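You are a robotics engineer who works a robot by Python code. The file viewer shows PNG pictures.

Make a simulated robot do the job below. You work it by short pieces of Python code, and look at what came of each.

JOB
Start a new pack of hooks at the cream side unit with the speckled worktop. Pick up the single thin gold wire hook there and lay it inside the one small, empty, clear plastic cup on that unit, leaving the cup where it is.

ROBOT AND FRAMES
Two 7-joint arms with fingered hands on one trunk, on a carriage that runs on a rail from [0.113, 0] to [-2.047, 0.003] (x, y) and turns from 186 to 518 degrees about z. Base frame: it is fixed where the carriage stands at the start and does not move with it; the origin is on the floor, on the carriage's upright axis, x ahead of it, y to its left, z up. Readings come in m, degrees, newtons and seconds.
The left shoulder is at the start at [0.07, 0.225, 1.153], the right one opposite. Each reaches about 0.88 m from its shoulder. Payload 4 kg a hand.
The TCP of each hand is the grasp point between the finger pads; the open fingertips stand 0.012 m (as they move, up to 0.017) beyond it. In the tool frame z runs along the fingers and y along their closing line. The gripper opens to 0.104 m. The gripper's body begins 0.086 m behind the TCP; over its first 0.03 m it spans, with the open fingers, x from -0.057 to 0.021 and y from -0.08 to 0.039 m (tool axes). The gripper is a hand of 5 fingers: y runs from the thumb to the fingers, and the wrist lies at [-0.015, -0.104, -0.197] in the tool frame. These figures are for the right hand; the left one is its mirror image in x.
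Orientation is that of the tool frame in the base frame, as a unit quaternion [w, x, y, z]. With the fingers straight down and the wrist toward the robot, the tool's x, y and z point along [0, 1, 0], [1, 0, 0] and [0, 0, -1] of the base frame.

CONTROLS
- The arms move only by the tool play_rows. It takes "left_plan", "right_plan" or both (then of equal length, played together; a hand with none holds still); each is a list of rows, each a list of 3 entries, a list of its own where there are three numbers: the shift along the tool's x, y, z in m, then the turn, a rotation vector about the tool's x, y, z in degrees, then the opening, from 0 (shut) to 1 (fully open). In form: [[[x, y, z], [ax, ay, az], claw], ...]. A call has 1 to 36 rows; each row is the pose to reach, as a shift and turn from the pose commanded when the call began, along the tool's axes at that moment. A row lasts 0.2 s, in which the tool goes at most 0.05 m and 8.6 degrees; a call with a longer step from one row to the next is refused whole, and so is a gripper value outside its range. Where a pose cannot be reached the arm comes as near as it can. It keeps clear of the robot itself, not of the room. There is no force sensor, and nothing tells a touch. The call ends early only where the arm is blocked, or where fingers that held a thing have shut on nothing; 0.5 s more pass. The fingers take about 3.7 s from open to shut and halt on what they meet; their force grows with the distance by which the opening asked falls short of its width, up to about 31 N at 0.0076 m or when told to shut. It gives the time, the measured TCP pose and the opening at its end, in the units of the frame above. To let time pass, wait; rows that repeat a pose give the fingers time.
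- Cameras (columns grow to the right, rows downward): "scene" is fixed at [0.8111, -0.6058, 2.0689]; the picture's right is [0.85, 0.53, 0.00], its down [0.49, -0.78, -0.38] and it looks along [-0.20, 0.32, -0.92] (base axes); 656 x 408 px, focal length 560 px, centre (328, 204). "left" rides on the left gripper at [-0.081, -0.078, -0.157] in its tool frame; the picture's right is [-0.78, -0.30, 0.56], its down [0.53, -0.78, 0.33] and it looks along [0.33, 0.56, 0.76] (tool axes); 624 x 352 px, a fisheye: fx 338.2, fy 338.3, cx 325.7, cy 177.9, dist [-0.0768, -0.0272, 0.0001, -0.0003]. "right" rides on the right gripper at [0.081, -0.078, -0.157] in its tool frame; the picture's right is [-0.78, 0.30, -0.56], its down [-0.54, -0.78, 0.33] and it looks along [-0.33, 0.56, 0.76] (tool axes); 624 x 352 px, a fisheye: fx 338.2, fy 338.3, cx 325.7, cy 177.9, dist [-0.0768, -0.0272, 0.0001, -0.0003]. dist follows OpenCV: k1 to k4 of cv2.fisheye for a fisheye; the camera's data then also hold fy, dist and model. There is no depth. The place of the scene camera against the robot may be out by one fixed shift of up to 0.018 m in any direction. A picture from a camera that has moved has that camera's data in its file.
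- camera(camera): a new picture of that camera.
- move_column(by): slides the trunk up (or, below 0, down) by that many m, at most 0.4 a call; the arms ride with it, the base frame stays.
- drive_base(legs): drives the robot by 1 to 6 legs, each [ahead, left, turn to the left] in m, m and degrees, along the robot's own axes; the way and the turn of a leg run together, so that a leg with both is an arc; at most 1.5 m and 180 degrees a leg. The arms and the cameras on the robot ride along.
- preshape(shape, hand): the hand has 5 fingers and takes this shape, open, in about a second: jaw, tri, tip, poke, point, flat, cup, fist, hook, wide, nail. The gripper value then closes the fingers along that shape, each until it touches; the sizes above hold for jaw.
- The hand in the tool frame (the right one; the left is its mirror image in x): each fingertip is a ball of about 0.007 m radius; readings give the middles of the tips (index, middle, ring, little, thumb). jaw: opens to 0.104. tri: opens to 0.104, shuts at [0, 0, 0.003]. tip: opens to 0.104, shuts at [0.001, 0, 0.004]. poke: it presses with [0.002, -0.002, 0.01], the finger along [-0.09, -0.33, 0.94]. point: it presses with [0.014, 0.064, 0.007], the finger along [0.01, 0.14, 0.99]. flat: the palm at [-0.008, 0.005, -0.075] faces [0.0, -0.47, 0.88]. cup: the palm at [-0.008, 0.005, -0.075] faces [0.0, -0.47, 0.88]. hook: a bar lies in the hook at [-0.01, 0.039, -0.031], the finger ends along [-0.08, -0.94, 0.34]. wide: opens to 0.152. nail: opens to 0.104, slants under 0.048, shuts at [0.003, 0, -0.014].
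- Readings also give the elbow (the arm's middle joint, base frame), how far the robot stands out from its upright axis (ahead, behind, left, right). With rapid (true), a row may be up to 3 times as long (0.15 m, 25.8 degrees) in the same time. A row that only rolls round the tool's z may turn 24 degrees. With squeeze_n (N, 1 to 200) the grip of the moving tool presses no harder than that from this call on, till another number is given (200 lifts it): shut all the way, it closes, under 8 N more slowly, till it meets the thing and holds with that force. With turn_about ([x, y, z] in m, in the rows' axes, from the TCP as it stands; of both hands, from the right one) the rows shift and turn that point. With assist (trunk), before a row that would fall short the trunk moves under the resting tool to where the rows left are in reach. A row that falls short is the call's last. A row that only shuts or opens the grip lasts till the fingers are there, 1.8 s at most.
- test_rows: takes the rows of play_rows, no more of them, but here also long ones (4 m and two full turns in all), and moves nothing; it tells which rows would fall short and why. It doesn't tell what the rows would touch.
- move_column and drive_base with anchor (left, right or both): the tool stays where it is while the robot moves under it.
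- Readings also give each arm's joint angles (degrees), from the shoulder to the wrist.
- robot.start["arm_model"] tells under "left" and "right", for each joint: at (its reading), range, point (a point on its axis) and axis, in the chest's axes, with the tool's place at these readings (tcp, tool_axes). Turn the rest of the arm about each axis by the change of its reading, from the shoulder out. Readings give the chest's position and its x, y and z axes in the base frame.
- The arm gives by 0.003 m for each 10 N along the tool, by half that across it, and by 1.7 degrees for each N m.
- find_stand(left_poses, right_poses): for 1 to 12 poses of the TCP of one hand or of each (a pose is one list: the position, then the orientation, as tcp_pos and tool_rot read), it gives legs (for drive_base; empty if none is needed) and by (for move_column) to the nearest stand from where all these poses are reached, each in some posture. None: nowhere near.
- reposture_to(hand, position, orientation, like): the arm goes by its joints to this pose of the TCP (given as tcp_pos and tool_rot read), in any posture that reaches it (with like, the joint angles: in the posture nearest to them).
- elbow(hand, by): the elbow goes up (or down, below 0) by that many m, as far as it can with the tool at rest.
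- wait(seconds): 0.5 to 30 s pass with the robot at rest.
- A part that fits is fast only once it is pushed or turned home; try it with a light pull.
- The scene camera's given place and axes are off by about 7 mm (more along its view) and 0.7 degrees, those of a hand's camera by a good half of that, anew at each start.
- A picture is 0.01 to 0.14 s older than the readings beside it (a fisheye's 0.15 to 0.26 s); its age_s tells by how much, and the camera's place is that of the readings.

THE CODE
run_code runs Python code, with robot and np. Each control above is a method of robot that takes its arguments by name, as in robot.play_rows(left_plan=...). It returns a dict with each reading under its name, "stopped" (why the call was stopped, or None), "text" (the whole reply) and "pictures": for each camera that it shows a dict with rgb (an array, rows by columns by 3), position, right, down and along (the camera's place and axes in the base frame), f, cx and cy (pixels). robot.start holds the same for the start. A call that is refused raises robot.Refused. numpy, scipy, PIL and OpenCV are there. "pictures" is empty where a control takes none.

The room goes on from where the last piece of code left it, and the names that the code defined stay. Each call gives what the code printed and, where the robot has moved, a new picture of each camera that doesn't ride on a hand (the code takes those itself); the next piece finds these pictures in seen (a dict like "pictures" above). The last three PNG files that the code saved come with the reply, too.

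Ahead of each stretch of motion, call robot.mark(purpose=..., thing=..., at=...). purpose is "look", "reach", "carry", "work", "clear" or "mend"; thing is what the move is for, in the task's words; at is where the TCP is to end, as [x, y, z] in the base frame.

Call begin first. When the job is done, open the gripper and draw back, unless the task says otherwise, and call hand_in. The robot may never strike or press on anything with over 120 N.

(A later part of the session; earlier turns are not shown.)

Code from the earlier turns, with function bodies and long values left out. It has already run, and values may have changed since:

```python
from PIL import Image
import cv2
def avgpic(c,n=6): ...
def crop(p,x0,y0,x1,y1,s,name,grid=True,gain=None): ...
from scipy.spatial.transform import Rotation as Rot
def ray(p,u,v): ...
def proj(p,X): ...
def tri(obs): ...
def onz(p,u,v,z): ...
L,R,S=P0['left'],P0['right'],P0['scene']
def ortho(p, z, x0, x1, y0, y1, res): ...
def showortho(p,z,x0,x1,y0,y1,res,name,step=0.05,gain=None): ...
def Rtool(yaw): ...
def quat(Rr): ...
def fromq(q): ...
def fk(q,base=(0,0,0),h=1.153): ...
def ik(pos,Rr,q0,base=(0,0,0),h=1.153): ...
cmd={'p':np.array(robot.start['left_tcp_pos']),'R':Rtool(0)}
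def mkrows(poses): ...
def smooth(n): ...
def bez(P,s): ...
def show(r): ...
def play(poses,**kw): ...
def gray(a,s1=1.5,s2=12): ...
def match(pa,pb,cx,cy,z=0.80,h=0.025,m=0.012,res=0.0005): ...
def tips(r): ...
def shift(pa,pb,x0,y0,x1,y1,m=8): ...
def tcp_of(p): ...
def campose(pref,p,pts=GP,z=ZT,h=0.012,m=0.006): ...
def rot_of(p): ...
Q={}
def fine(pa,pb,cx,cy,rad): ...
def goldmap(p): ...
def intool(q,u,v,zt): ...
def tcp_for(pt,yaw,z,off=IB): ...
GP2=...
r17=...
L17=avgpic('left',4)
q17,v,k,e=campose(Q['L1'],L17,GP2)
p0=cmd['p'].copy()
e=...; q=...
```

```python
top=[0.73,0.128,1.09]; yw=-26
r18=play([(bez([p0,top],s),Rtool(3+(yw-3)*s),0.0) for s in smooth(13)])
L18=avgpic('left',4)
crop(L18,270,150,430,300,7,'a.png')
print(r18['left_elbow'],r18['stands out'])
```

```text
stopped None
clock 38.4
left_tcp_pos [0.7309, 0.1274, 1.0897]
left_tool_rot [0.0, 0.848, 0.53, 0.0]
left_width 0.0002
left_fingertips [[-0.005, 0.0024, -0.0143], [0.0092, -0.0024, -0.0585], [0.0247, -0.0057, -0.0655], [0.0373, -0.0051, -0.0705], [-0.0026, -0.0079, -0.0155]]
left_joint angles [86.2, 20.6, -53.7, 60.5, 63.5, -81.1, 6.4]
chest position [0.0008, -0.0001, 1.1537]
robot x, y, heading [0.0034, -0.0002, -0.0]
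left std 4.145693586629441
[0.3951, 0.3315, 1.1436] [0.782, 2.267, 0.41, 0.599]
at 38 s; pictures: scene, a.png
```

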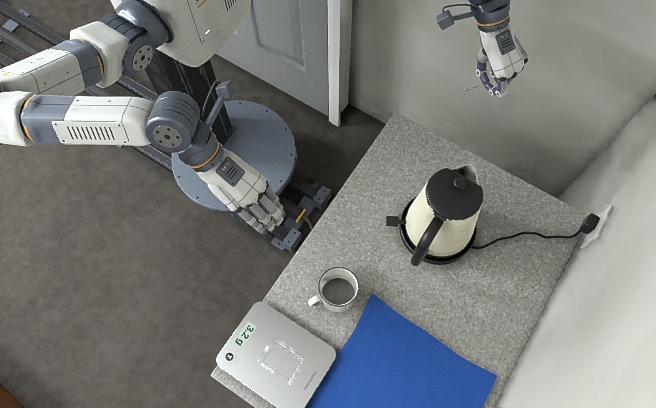

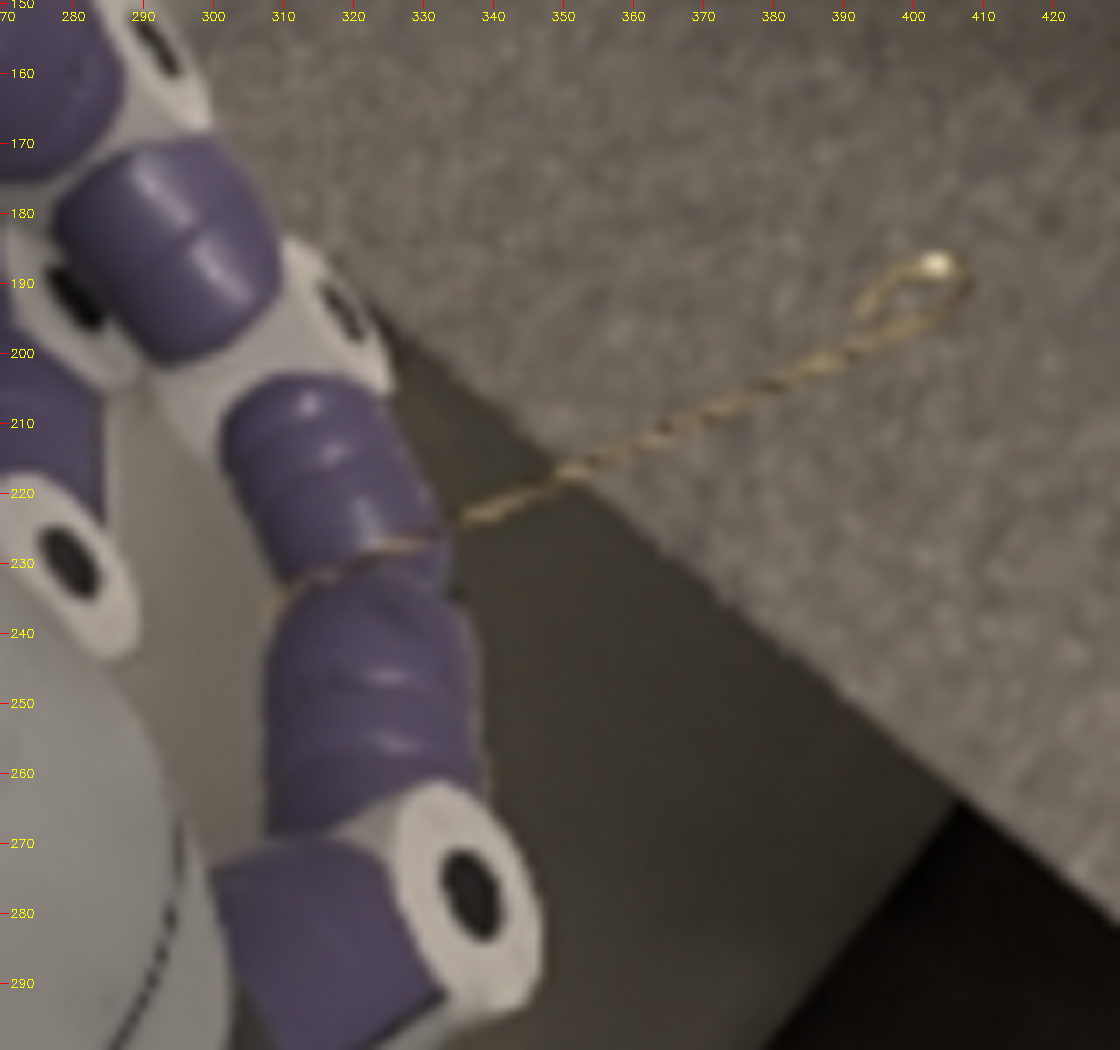

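```python
r19=robot.drive_base(legs=[[0.095,0.048,-54]]); show(r19); print(r19['text'][:300])
L19=avgpic('left',8)
crop(L19,0,0,624,352,2,'a.png',grid=False)
```

```text
stopped None
clock 41.6
left_tcp_pos [0.6383, -0.5158, 1.0886]
left_tool_rot [0.0, 0.996, 0.089, 0.0]
left_width 0.0002
left_fingertips [[-0.005, 0.0024, -0.0143], [0.0092, -0.0024, -0.0585], [0.0249, -0.0036, -0.0649], [0.0373, -0.0051, -0.0705], [-0.0026, -0.0079, -0.0155]]
left_joint angles [86.2, 20.6, -53.7, 60.7, 63.4, -81.0, 6.5]
chest position [0.1034, -0.0012, 1.1529]
robot x, y, heading [0.1069, -0.0005, -54.0]
clock: 41.6
left_tcp_pos: [0.6383, -0.5158, 1.0886]
left_tool_rot: [0.0, 0.996, 0.089, 0.0]
left_width: 0.0002
left_shape: nail
left_fingertips: [[-0.005, 0.0024, -0.0143], [0.0092, -0.0024, -0.0585], [0.0249, -0.0036, -0.0649], [0.0373, -0.0051, -0.0705], [-0.0026, -0.0079, -0.0155]]
left_joint ang
left std 3.0999568518891003
at 42 s; pictures: scene, a.png
```

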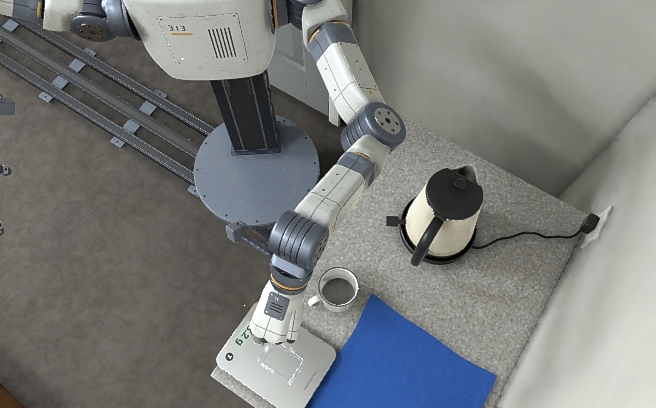

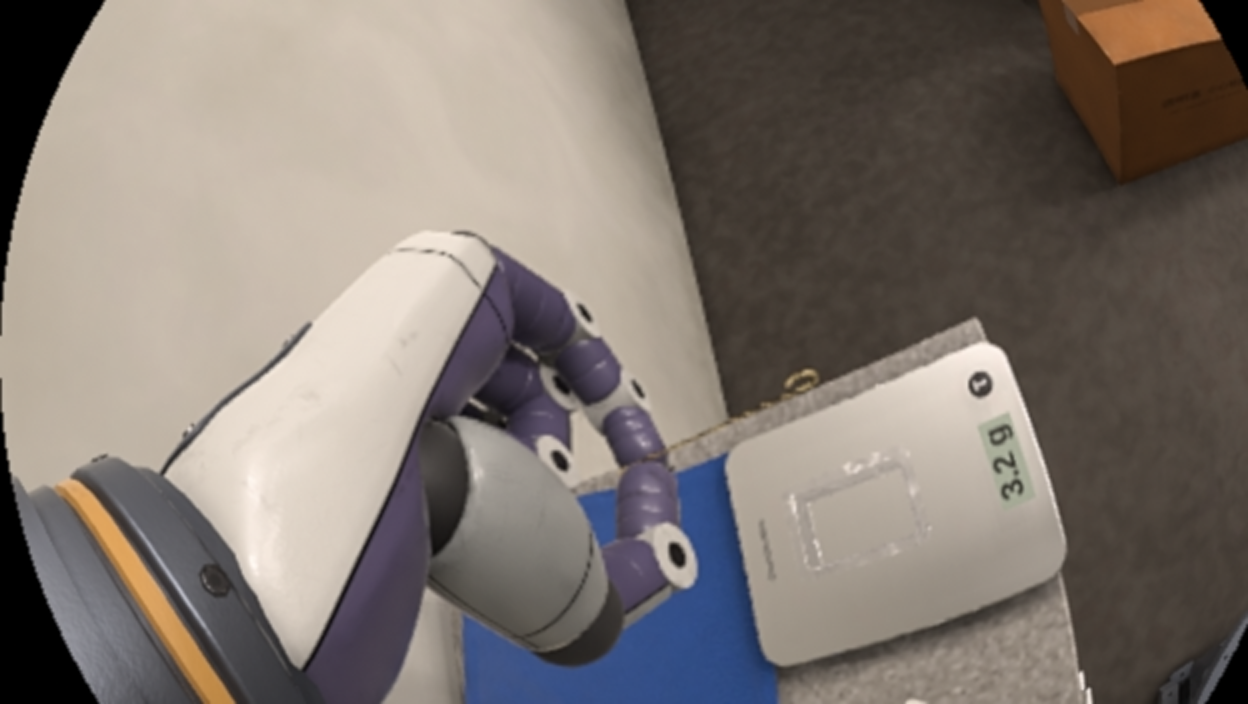

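```python
cmd['p']=(np.array(r19['left_tcp_pos'])+tcp_of(L19))/2; cmd['R']=Rtool(-79.9)
print(cmd['p'],(Rtool(-79.9).inv()*rot_of(L19)).as_rotvec(degrees=True))
showortho(L19,0.825,0.56,0.74,-0.62,-0.46,0.0002,'c.png',step=0.02,gain=2.5)
p0=cmd['p'].copy(); p1=np.array([0.674,-0.538,0.865])
poses=[(bez([p0,p1+[0,0,0.09],p1],s),Rtool(-79.9-2.1*s),0.0) for s in smooth(11)]
t=robot.test_rows(left_plan=mkrows(poses+[(p1-[0,0,0.04],Rtool(-82),0.0)]))['text']; print(t[:100])
if t.startswith('every row'):
    r20=play(poses)
    L20=avgpic('left',10)
    crop(L20,250,130,470,330,5,'a.png')
    showortho(L20,0.825,0.56,0.74,-0.62,-0.46,0.0002,'b.png',step=0.02,gain=2.5)
```

```text
[ 0.6392 -0.5153  1.089 ] [-0.0732 -0.1326 -0.0815]
every row is in reach
left fingertips at the last pose, as now bent (base frame): [[0.669, -0.54, 0.
stopped None
clock 44.2
left_tcp_pos [0.6736, -0.5364, 0.8648]
left_tool_rot [0.001, 0.998, 0.07, 0.0]
left_width 0.0002
left_fingertips [[-0.005, 0.0024, -0.0143], [0.0092, -0.0024, -0.0585], [0.0249, -0.0036, -0.0649], [0.0373, -0.0051, -0.0705], [-0.0026, -0.0079, -0.0155]]
left_joint angles [69.1, 17.3, -56.1, 46.9, 61.3, -58.0, -7.2]
chest position [0.1036, -0.0008, 1.1524]
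robot x, y, heading [0.107, -0.0005, -54.0]
left std 4.339822722664226
at 44 s; pictures: scene, c.png, a.png, b.png
```

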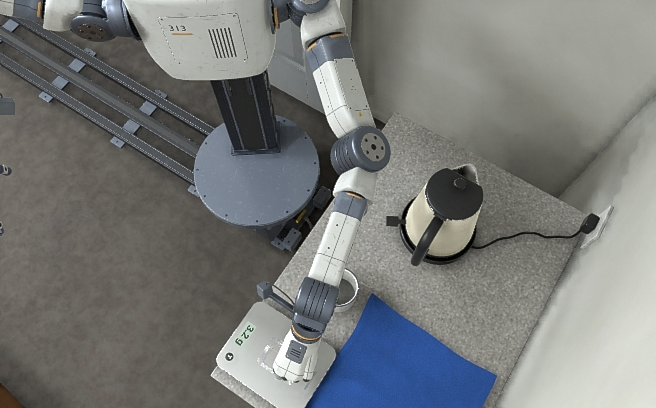

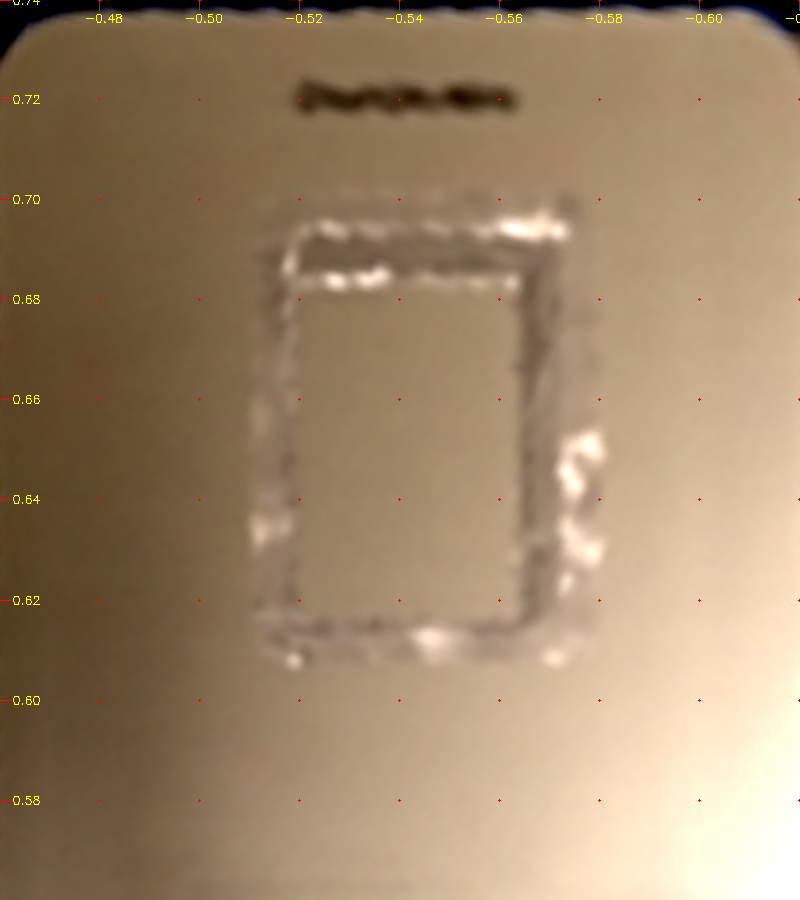

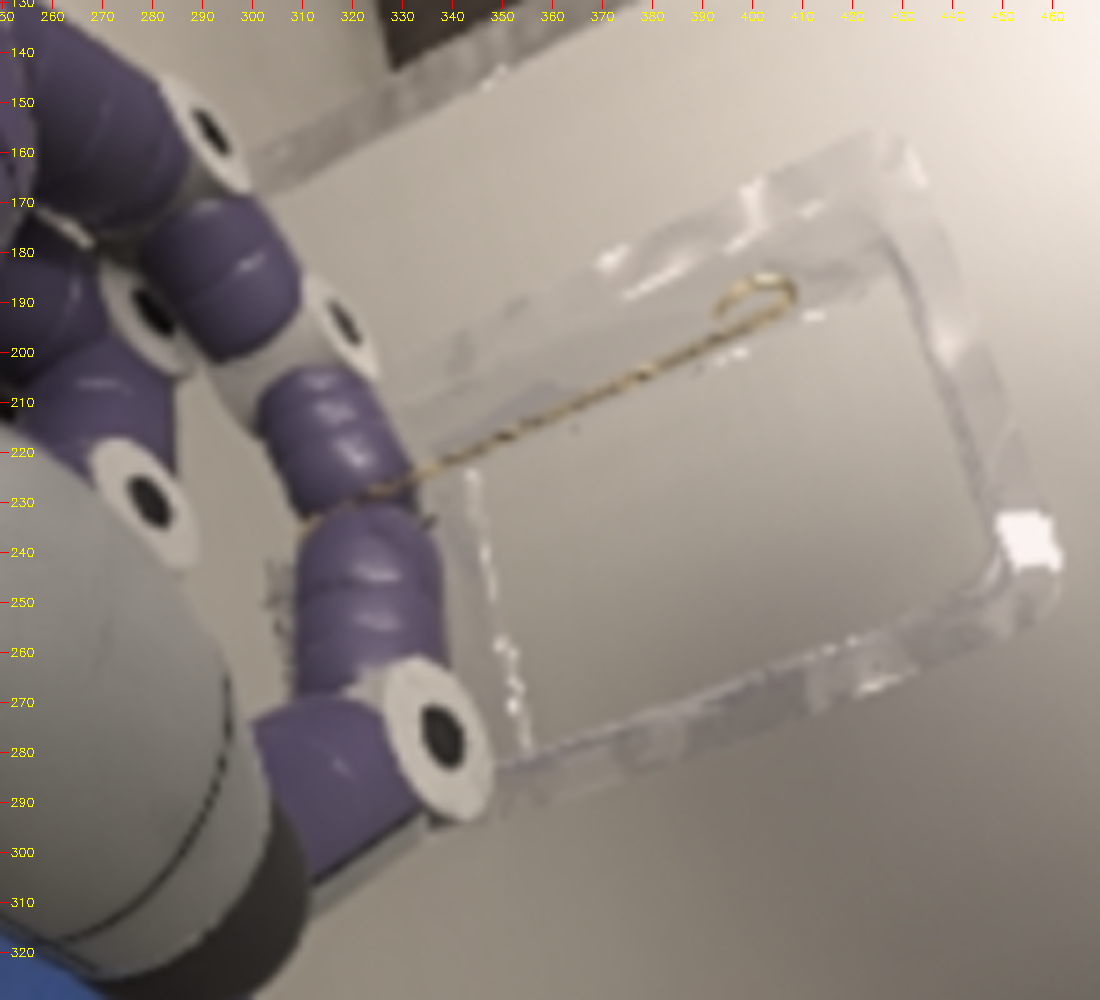

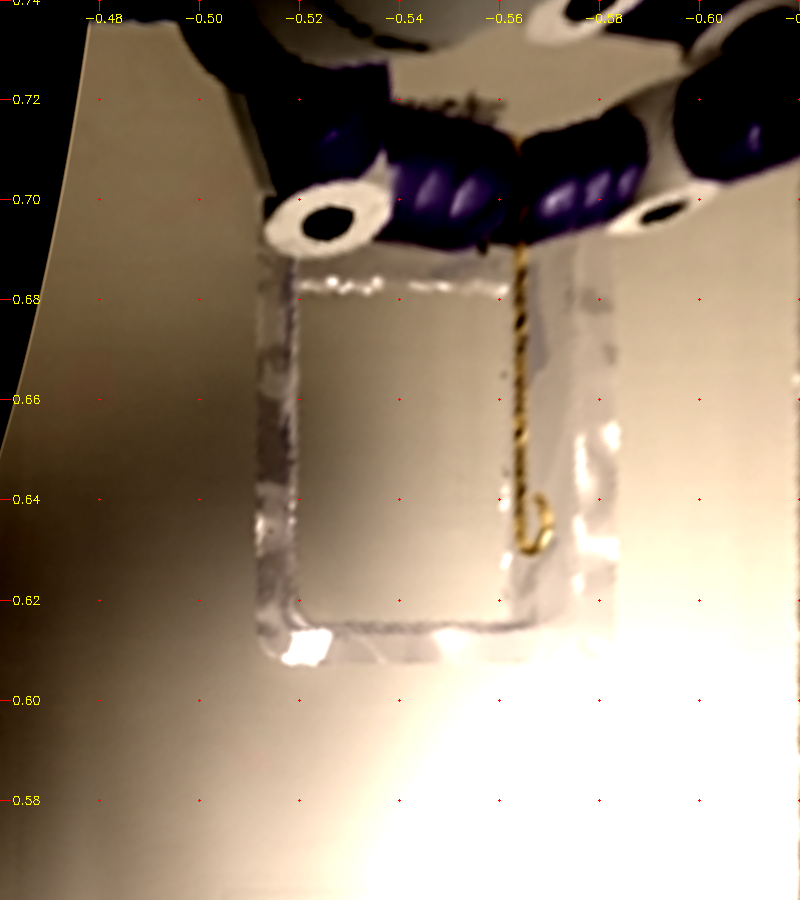

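```python
for cx,cy in [(0.545,-0.594),(0.545,-0.56),(0.545,-0.53)]:
    c,dx,dy,ua,ub=match(L19,L20,cx,cy,z=0.825,h=0.014,m=0.008)
    print(round(c,2),round(dx,4),round(dy,4),tri([(L19,*ua),(L20,*ub)]))
print(L19['position'],L20['position'],tcp_of(L20),cmd['p'])
ims=[]
for p in [L19,L20,R]:
    showortho(p,0.841,0.59,0.71,-0.59,-0.49,0.00022,'t.png',step=0.01,gain=3); ims.append(np.array(Image.open('t.png')))
Image.fromarray(np.hstack(ims)).save('t.png')
ims=[]
for p in [L19,L20]:
    showortho(p,0.825,0.50,0.75,-0.67,-0.43,0.00035,'a.png',step=0.02); ims.append(np.array(Image.open('a.png')))
Image.fromarray(np.hstack(ims)).save('a.png')
```

```text
0.97 -0.0009 -0.0022 (array([ 0.5439, -0.5984,  0.8181]), [np.float64(0.0002), np.float64(0.0002)])
0.9 -0.0011 -0.0018 (array([ 0.5437, -0.5637,  0.8172]), [np.float64(0.0002), np.float64(0.0002)])
0.92 -0.0011 -0.0013 (array([ 0.5437, -0.5325,  0.8173]), [np.float64(0.0003), np.float64(0.0003)])
[ 0.5453 -0.452   1.2462] [ 0.5822 -0.4712  1.0233] [ 0.6742 -0.5378  0.8665] [ 0.674 -0.538  0.865]
at 44 s; pictures: t.png, a.png
```

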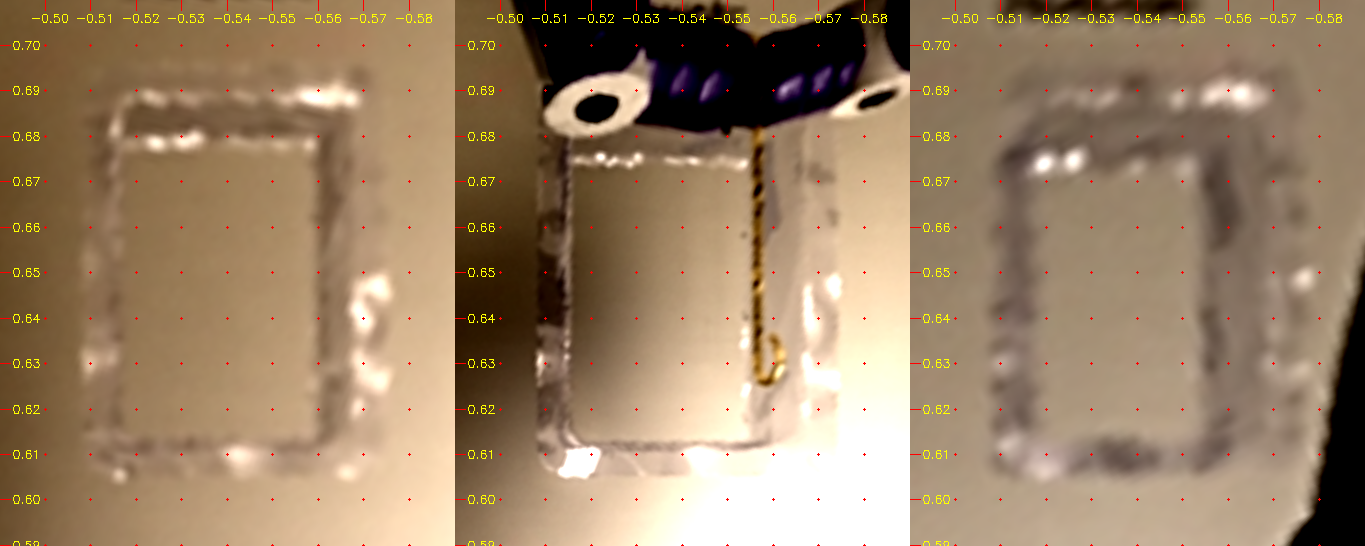

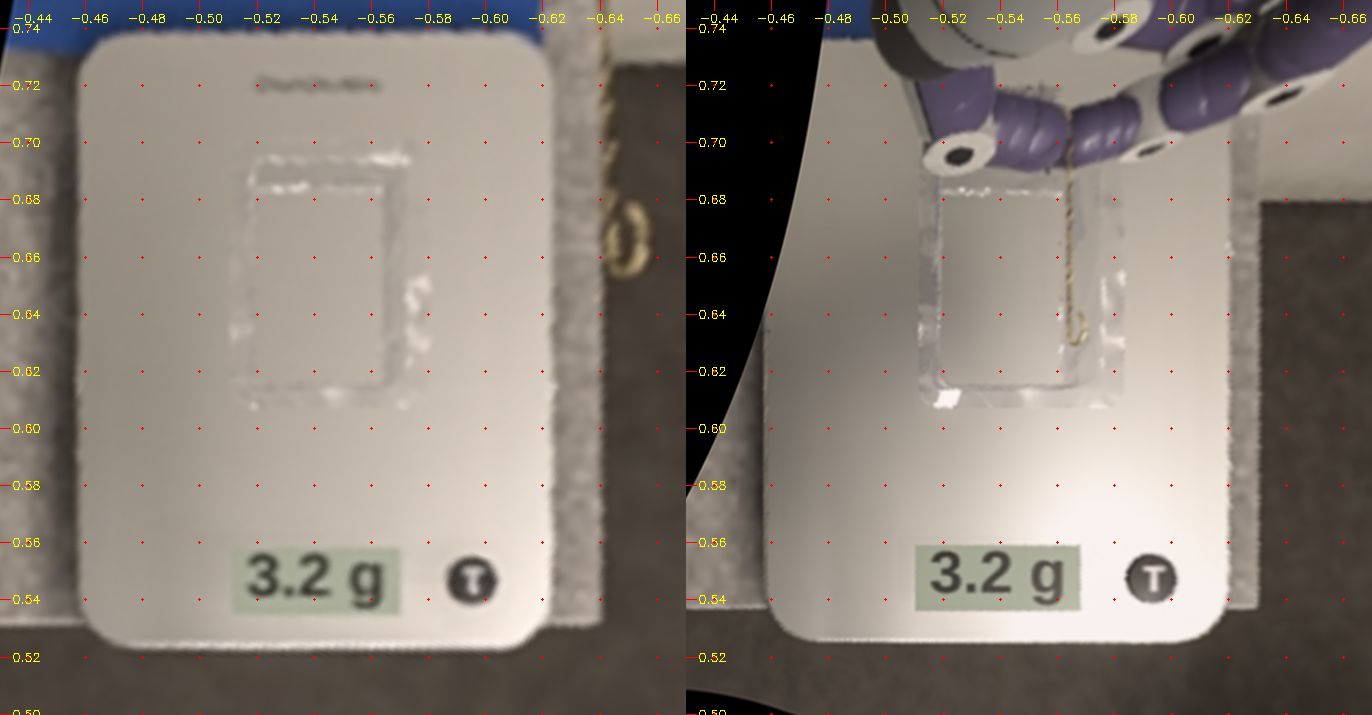

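```python
PN=np.array([-0.0065,-0.004,-0.0145])
c0=cmd['p']+cmd['R'].apply(PN); c1=np.array([0.668,-0.5417,0.8490])
R1=Rtool(-82)*Rot.from_euler('y',30,degrees=True)
robot.mark(purpose='carry',thing='thin gold wire hook',at=[float(x) for x in c1-R1.apply(PN)])
poses=[]
for s in smooth(8):
    Rr=Rtool(-82)*Rot.from_euler('y',30*s,degrees=True); poses.append((bez([c0,c1],s)-Rr.apply(PN),Rr,0.0))
print(c0,[(p+Rr.apply([-0.056,-0.009,-0.015])).round(3) for p,Rr,g in poses])
t=robot.test_rows(left_plan=mkrows(poses))['text']; print(t[:300])
if t.startswith('every row'):
    r21=play(poses)
    L21=avgpic('left',8)
    crop(L21,230,110,470,340,5,'a.png')
    S21=robot.camera(camera='scene')['pictures']['scene']; crop(S21,210,290,350,408,7,'b.png')
```

```text
[ 0.667  -0.5349  0.8795] [array([ 0.617, -0.537,  0.878]), array([ 0.618, -0.538,  0.871]), array([ 0.618, -0.539,  0.862]), array([ 0.619, -0.54 ,  0.852]), array([ 0.621, -0.541,  0.842]), array([ 0.623, -0.542,  0.833]), array([ 0.624, -0.543,  0.827]), array([ 0.625, -0.543,  0.825])]
every row is in reach
left fingertips at the last pose, as now bent (base frame): [[0.67, -0.546, 0.849], [0.659, -0.543, 0.895], [0.67, -0.54, 0.908], [0.677, -0.537, 0.92], [0.67, -0.536, 0.851]]
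stopped None
clock 46.3
left_tcp_pos [0.6811, -0.5431, 0.8399]
left_tool_rot [-0.017, 0.964, 0.068, 0.258]
left_width 0.0002
left_fingertips [[-0.005, 0.0024, -0.0143], [0.0092, -0.0024, -0.0585], [0.0249, -0.0036, -0.0649], [0.0373, -0.0051, -0.0705], [-0.0026, -0.0079, -0.0155]]
left_joint angles [67.7, 15.5, -70.1, 56.0, 29.1, -56.7, 10.0]
chest position [0.1036, -0.0008, 1.1524]
robot x, y, heading [0.107, -0.0005, -54.0]
left std 5.412292167737424
at 46 s; pictures: scene, a.png, b.png
```

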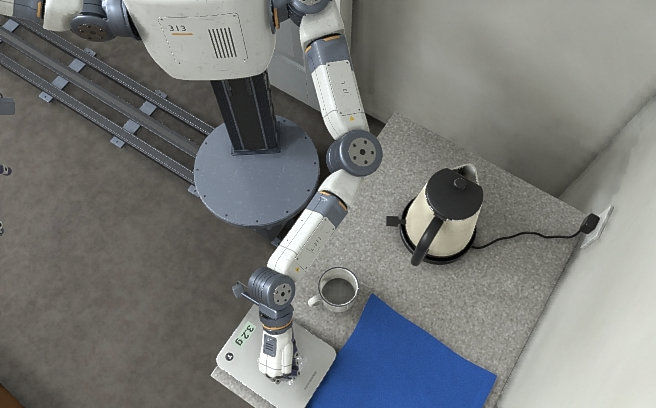

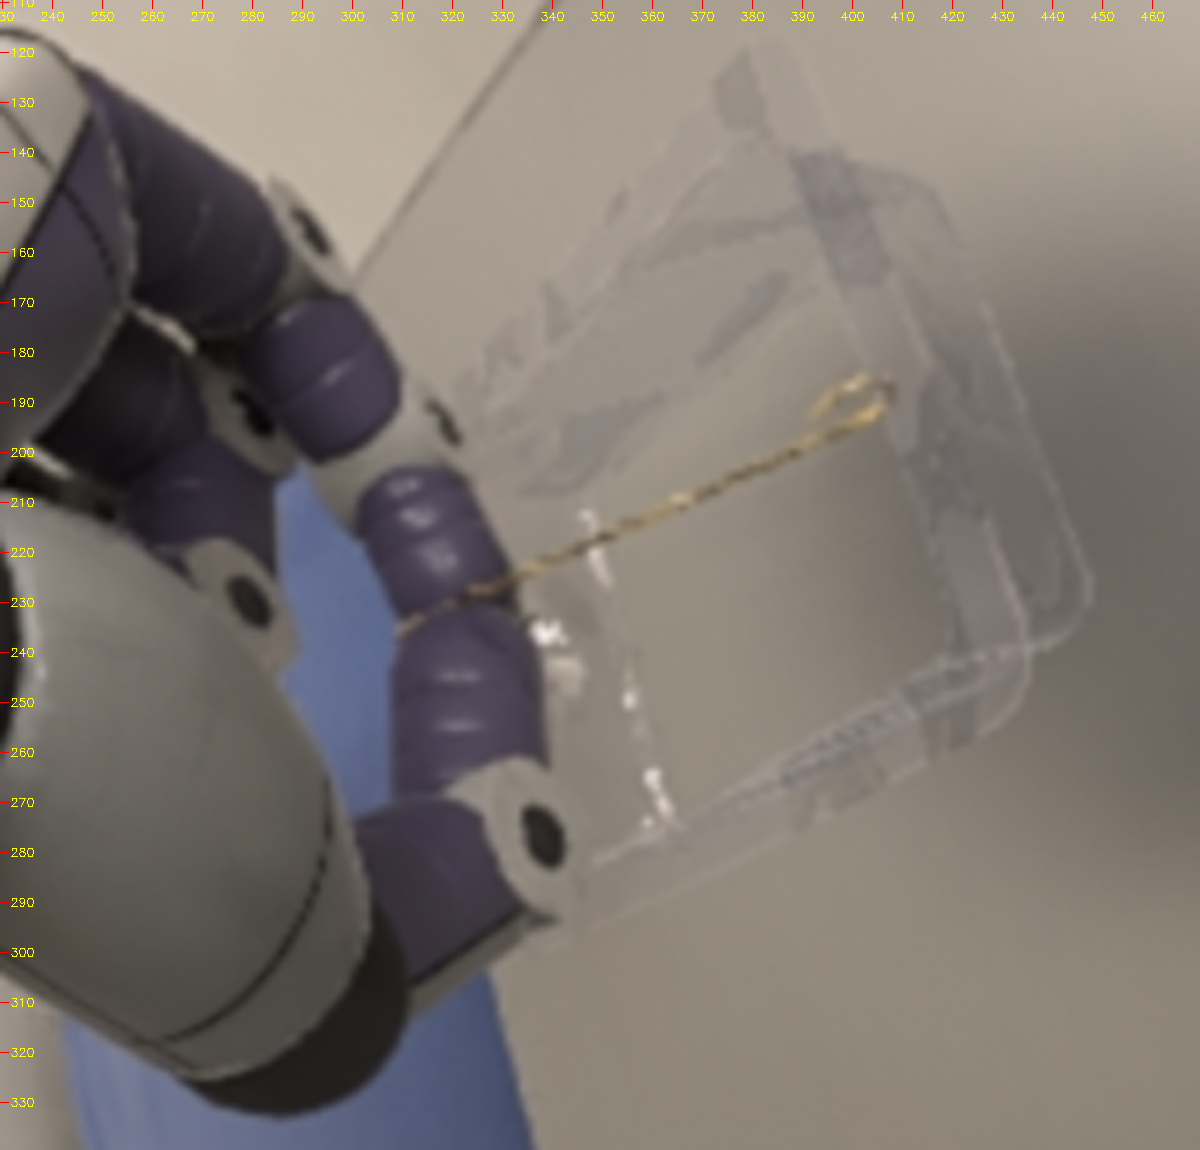

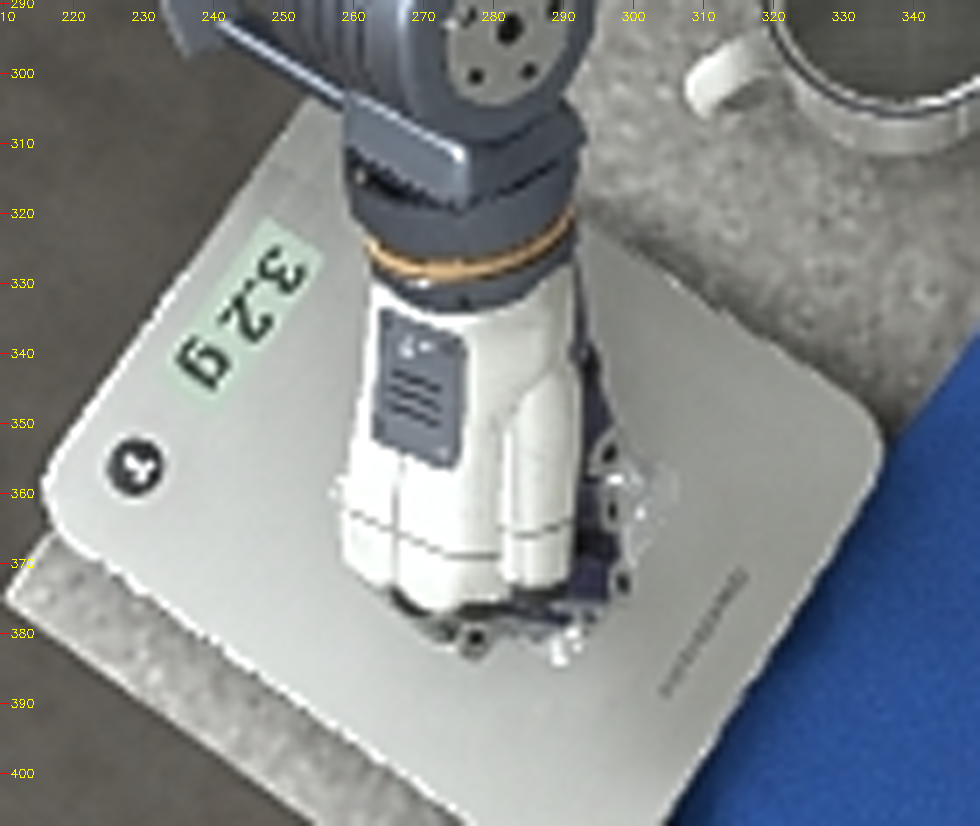

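```python
robot.mark(purpose='clear',thing='thin gold wire hook',at=[0.655,-0.52,0.99])
r22=play([(cmd['p'],cmd['R'],0.17)])
L22=avgpic('left',4)
crop(L22,230,110,470,340,5,'a.png')
S22=robot.camera(camera='scene')['pictures']['scene']; crop(S22,210,290,350,408,7,'b.png')
```

```text
stopped None
clock 47.7
left_tcp_pos [0.6812, -0.5429, 0.8395]
left_tool_rot [-0.017, 0.964, 0.068, 0.258]
left_width 0.0182
left_fingertips [[-0.0033, 0.017, -0.0137], [0.0094, -0.0043, -0.0479], [0.025, -0.0068, -0.0569], [0.0366, -0.0082, -0.0632], [-0.0019, -0.0182, -0.0147]]
left_joint angles [67.7, 15.5, -70.1, 56.0, 29.2, -56.7, 10.0]
chest position [0.1036, -0.0009, 1.1524]
robot x, y, heading [0.107, -0.0005, -54.0]
left std 4.62308527005431
at 48 s; pictures: scene, a.png, b.png
```

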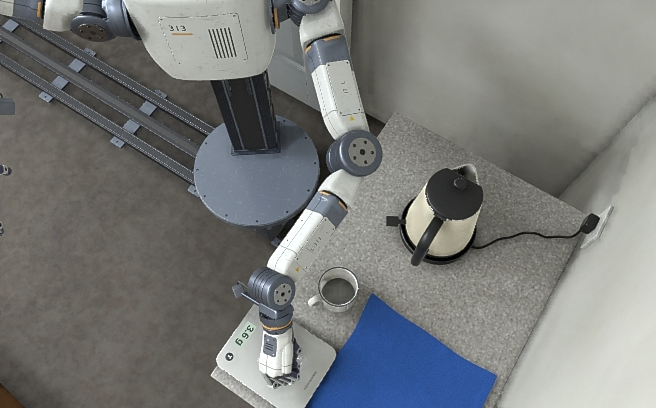

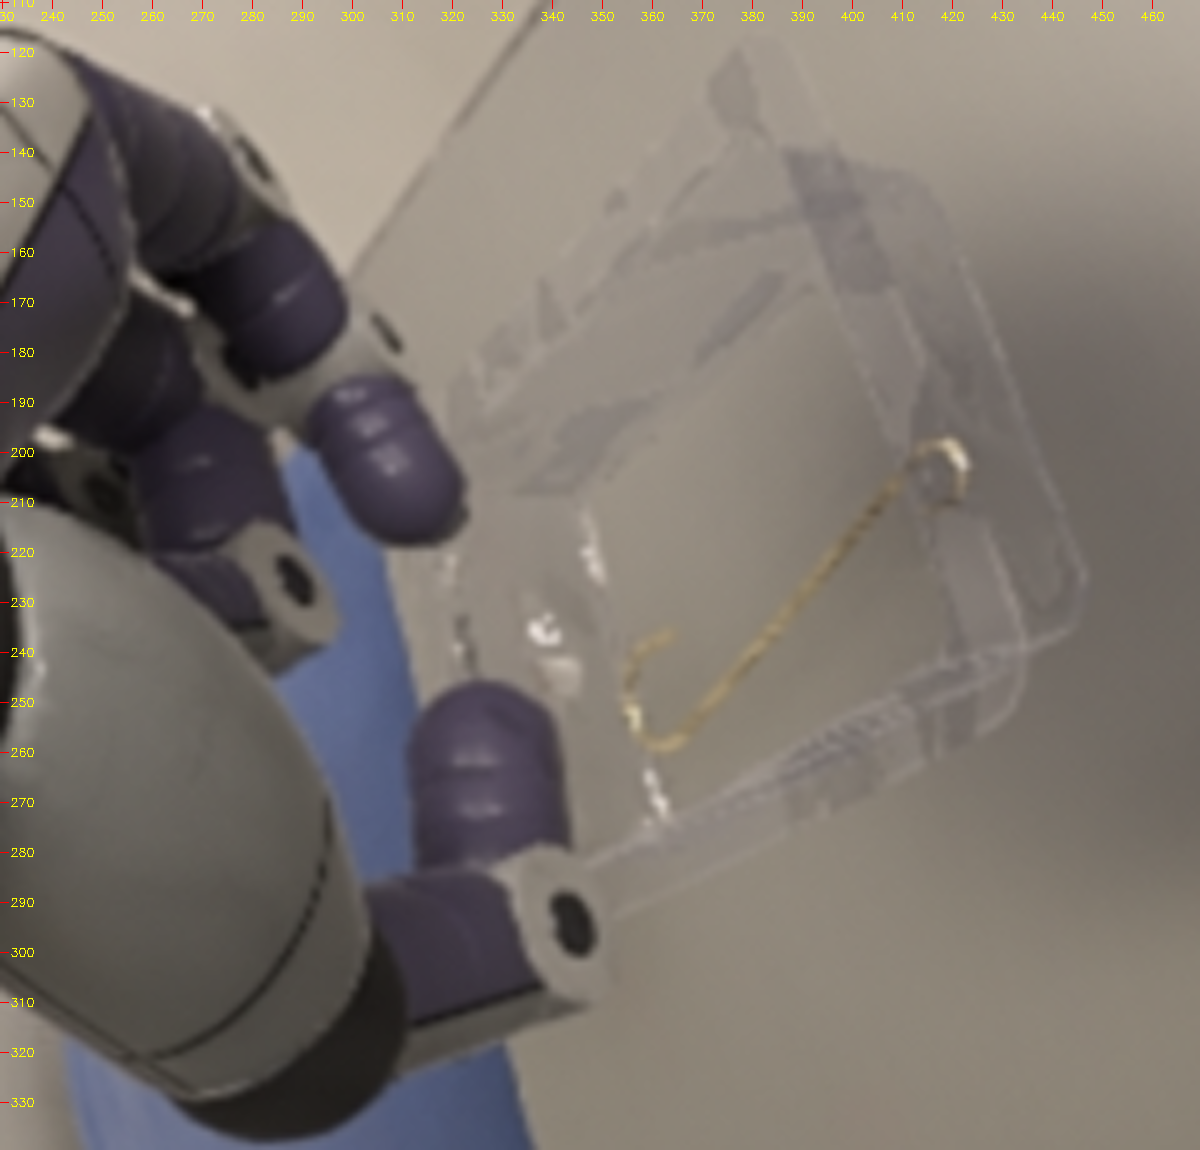

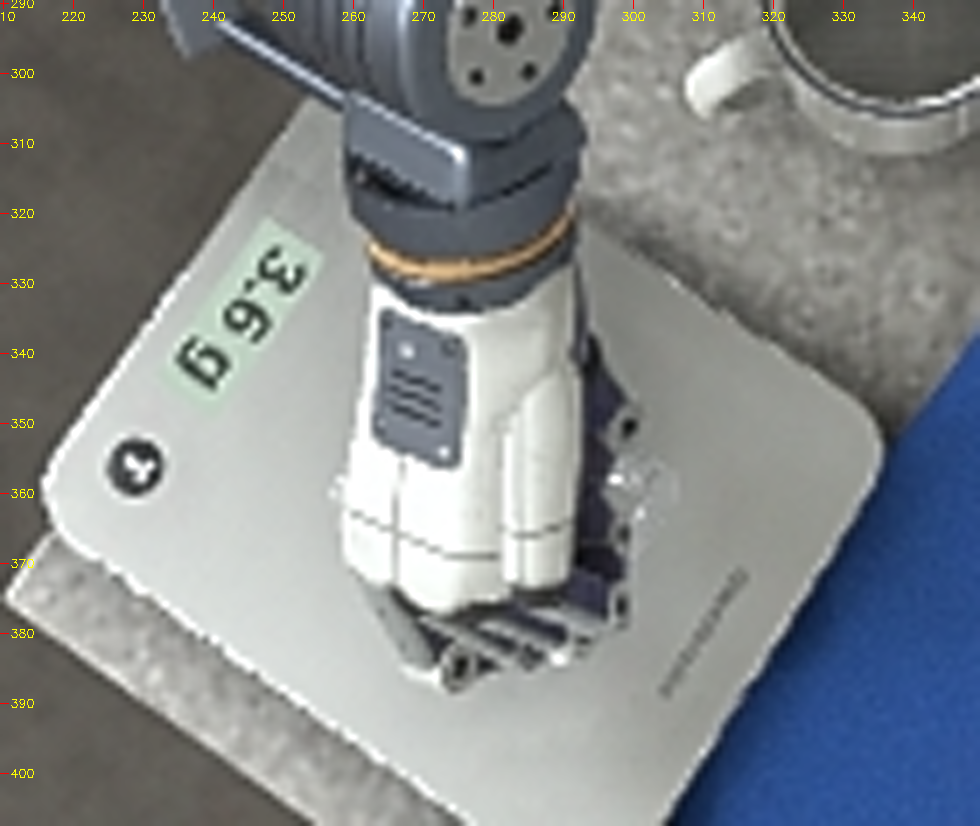

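```python
p0=cmd['p'].copy(); p1=np.array([0.62,-0.46,1.02]); n=15
robot.mark(purpose='clear',thing='small clear plastic cup',at=[float(x) for x in p1])
poses=[(bez([p0,p0+[0,0,0.11],p1],s),Rtool(-82+6*s)*Rot.from_euler('y',30*(1-s),degrees=True),0.17+0.83*(i/(n-1))) for i,s in enumerate(np.sin(np.arange(1,n+1)/n*np.pi/2)*0.5+smooth(n)*0.5)]
t=robot.test_rows(left_plan=mkrows(poses))['text']; print(t[:60])
if t.startswith('every row'):
    r23=play(poses)
    L23=avgpic('left',8)
    showortho(L23,0.819,0.52,0.74,-0.63,-0.45,0.00025,'a.png',step=0.02,gain=1.8)
    S23=robot.camera(camera='scene')['pictures']['scene']
    Image.fromarray(cv2.resize(np.hstack([S['rgb'][140:408,200:510],S23['rgb'][140:408,200:510]]).astype(np.uint8),None,fx=2.4,fy=2.4,interpolation=cv2.INTER_CUBIC)).save('b.png')
```

```text
every row is in reach
left fingertips at the last pose, as n
stopped None
clock 51.1
left_tcp_pos [0.6222, -0.4596, 1.0207]
left_tool_rot [-0.001, 0.993, 0.12, 0.0]
left_width 0.1024
left_fingertips [[-0.0005, 0.0569, 0.0032], [0.0087, -0.0045, -0.046], [0.0248, -0.0068, -0.0545], [0.038, -0.0086, -0.0615], [-0.0004, -0.0595, 0.0015]]
left_joint angles [74.4, 31.0, -53.1, 83.2, 58.9, -81.1, 19.3]
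chest position [0.1035, -0.0014, 1.1524]
robot x, y, heading [0.107, -0.0005, -54.0]
left std 4.764581712488048
at 51 s; pictures: scene, a.png, b.png
```

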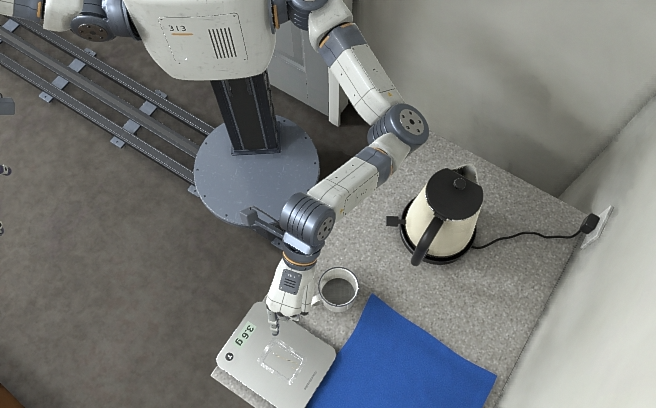

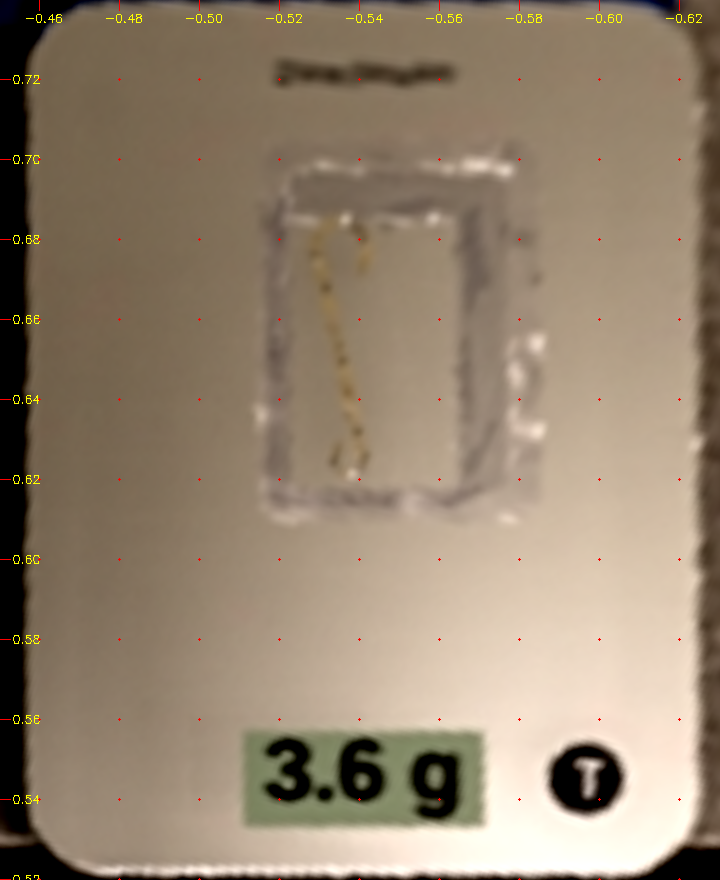

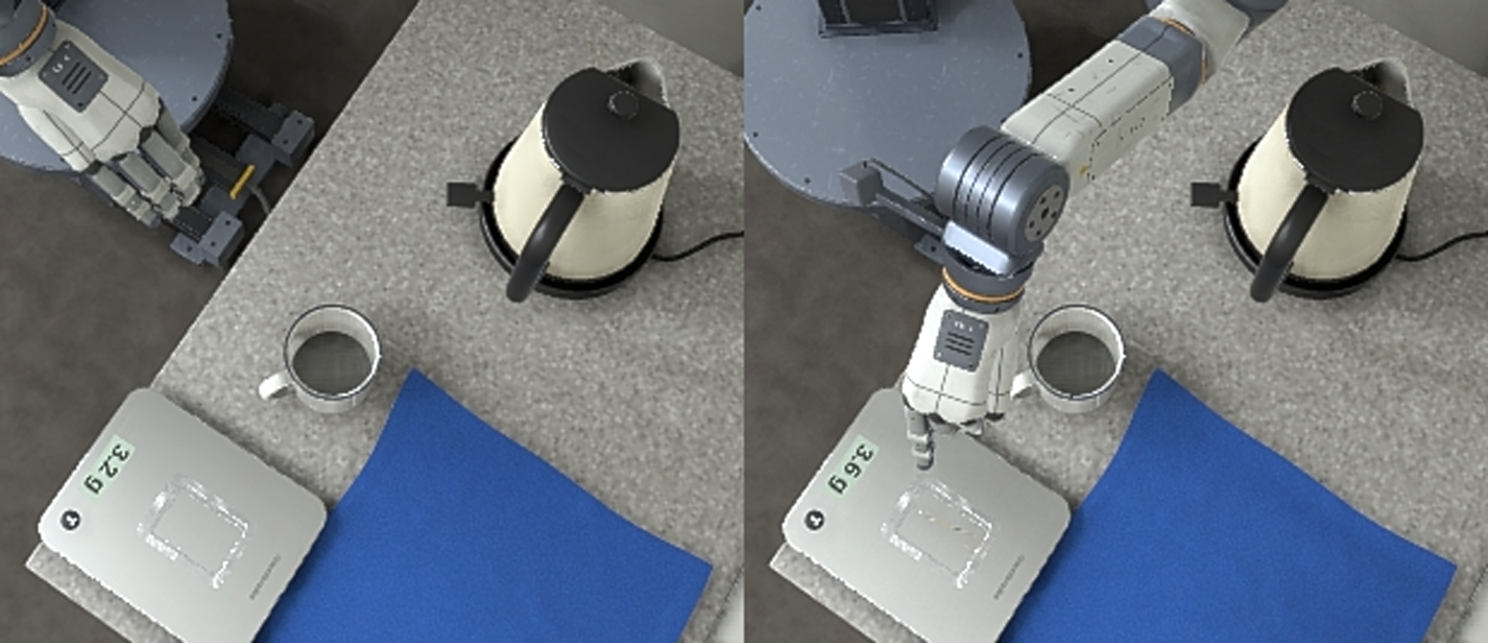

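```python
ims=[]
for p in [L22,L23,avgpic('scene',2)]:
    showortho(goldmap(p),0.820,0.60,0.70,-0.575,-0.505,0.00016,'t.png',step=0.01); ims.append(np.array(Image.open('t.png')))
Image.fromarray(np.hstack(ims)).save('t.png')
```

```text
scene std 0.41297836461820503
at 51 s; pictures: t.png
```

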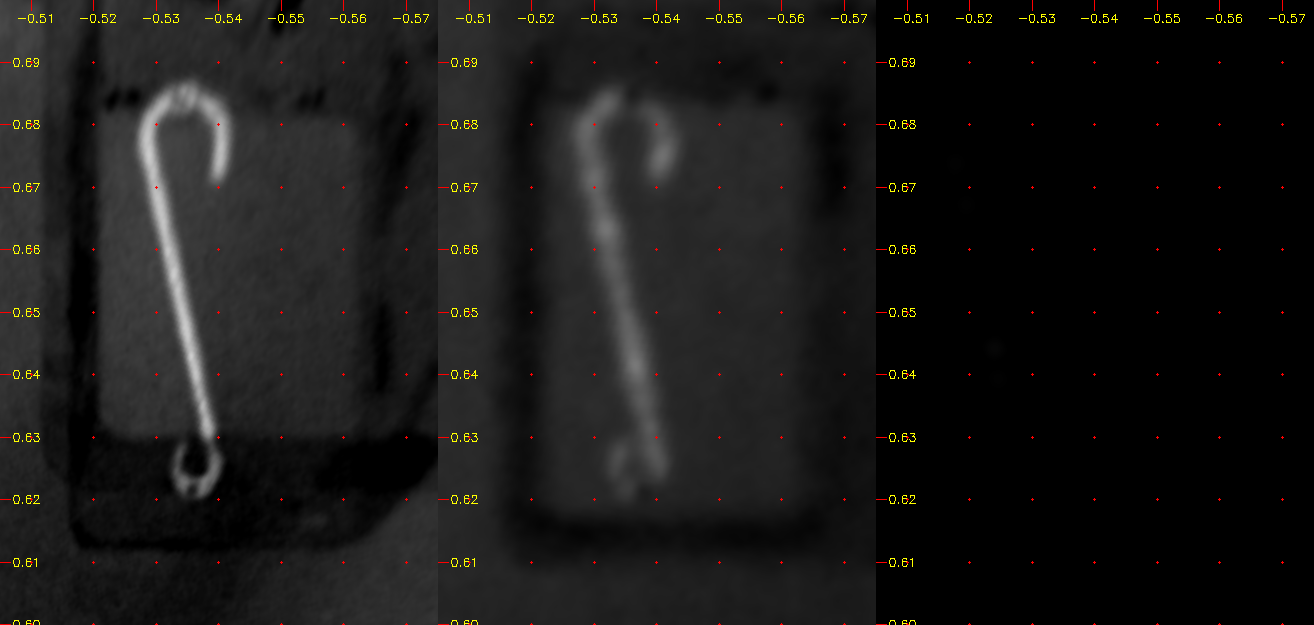

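Request:
hand_in()

```text
Handed in.
```

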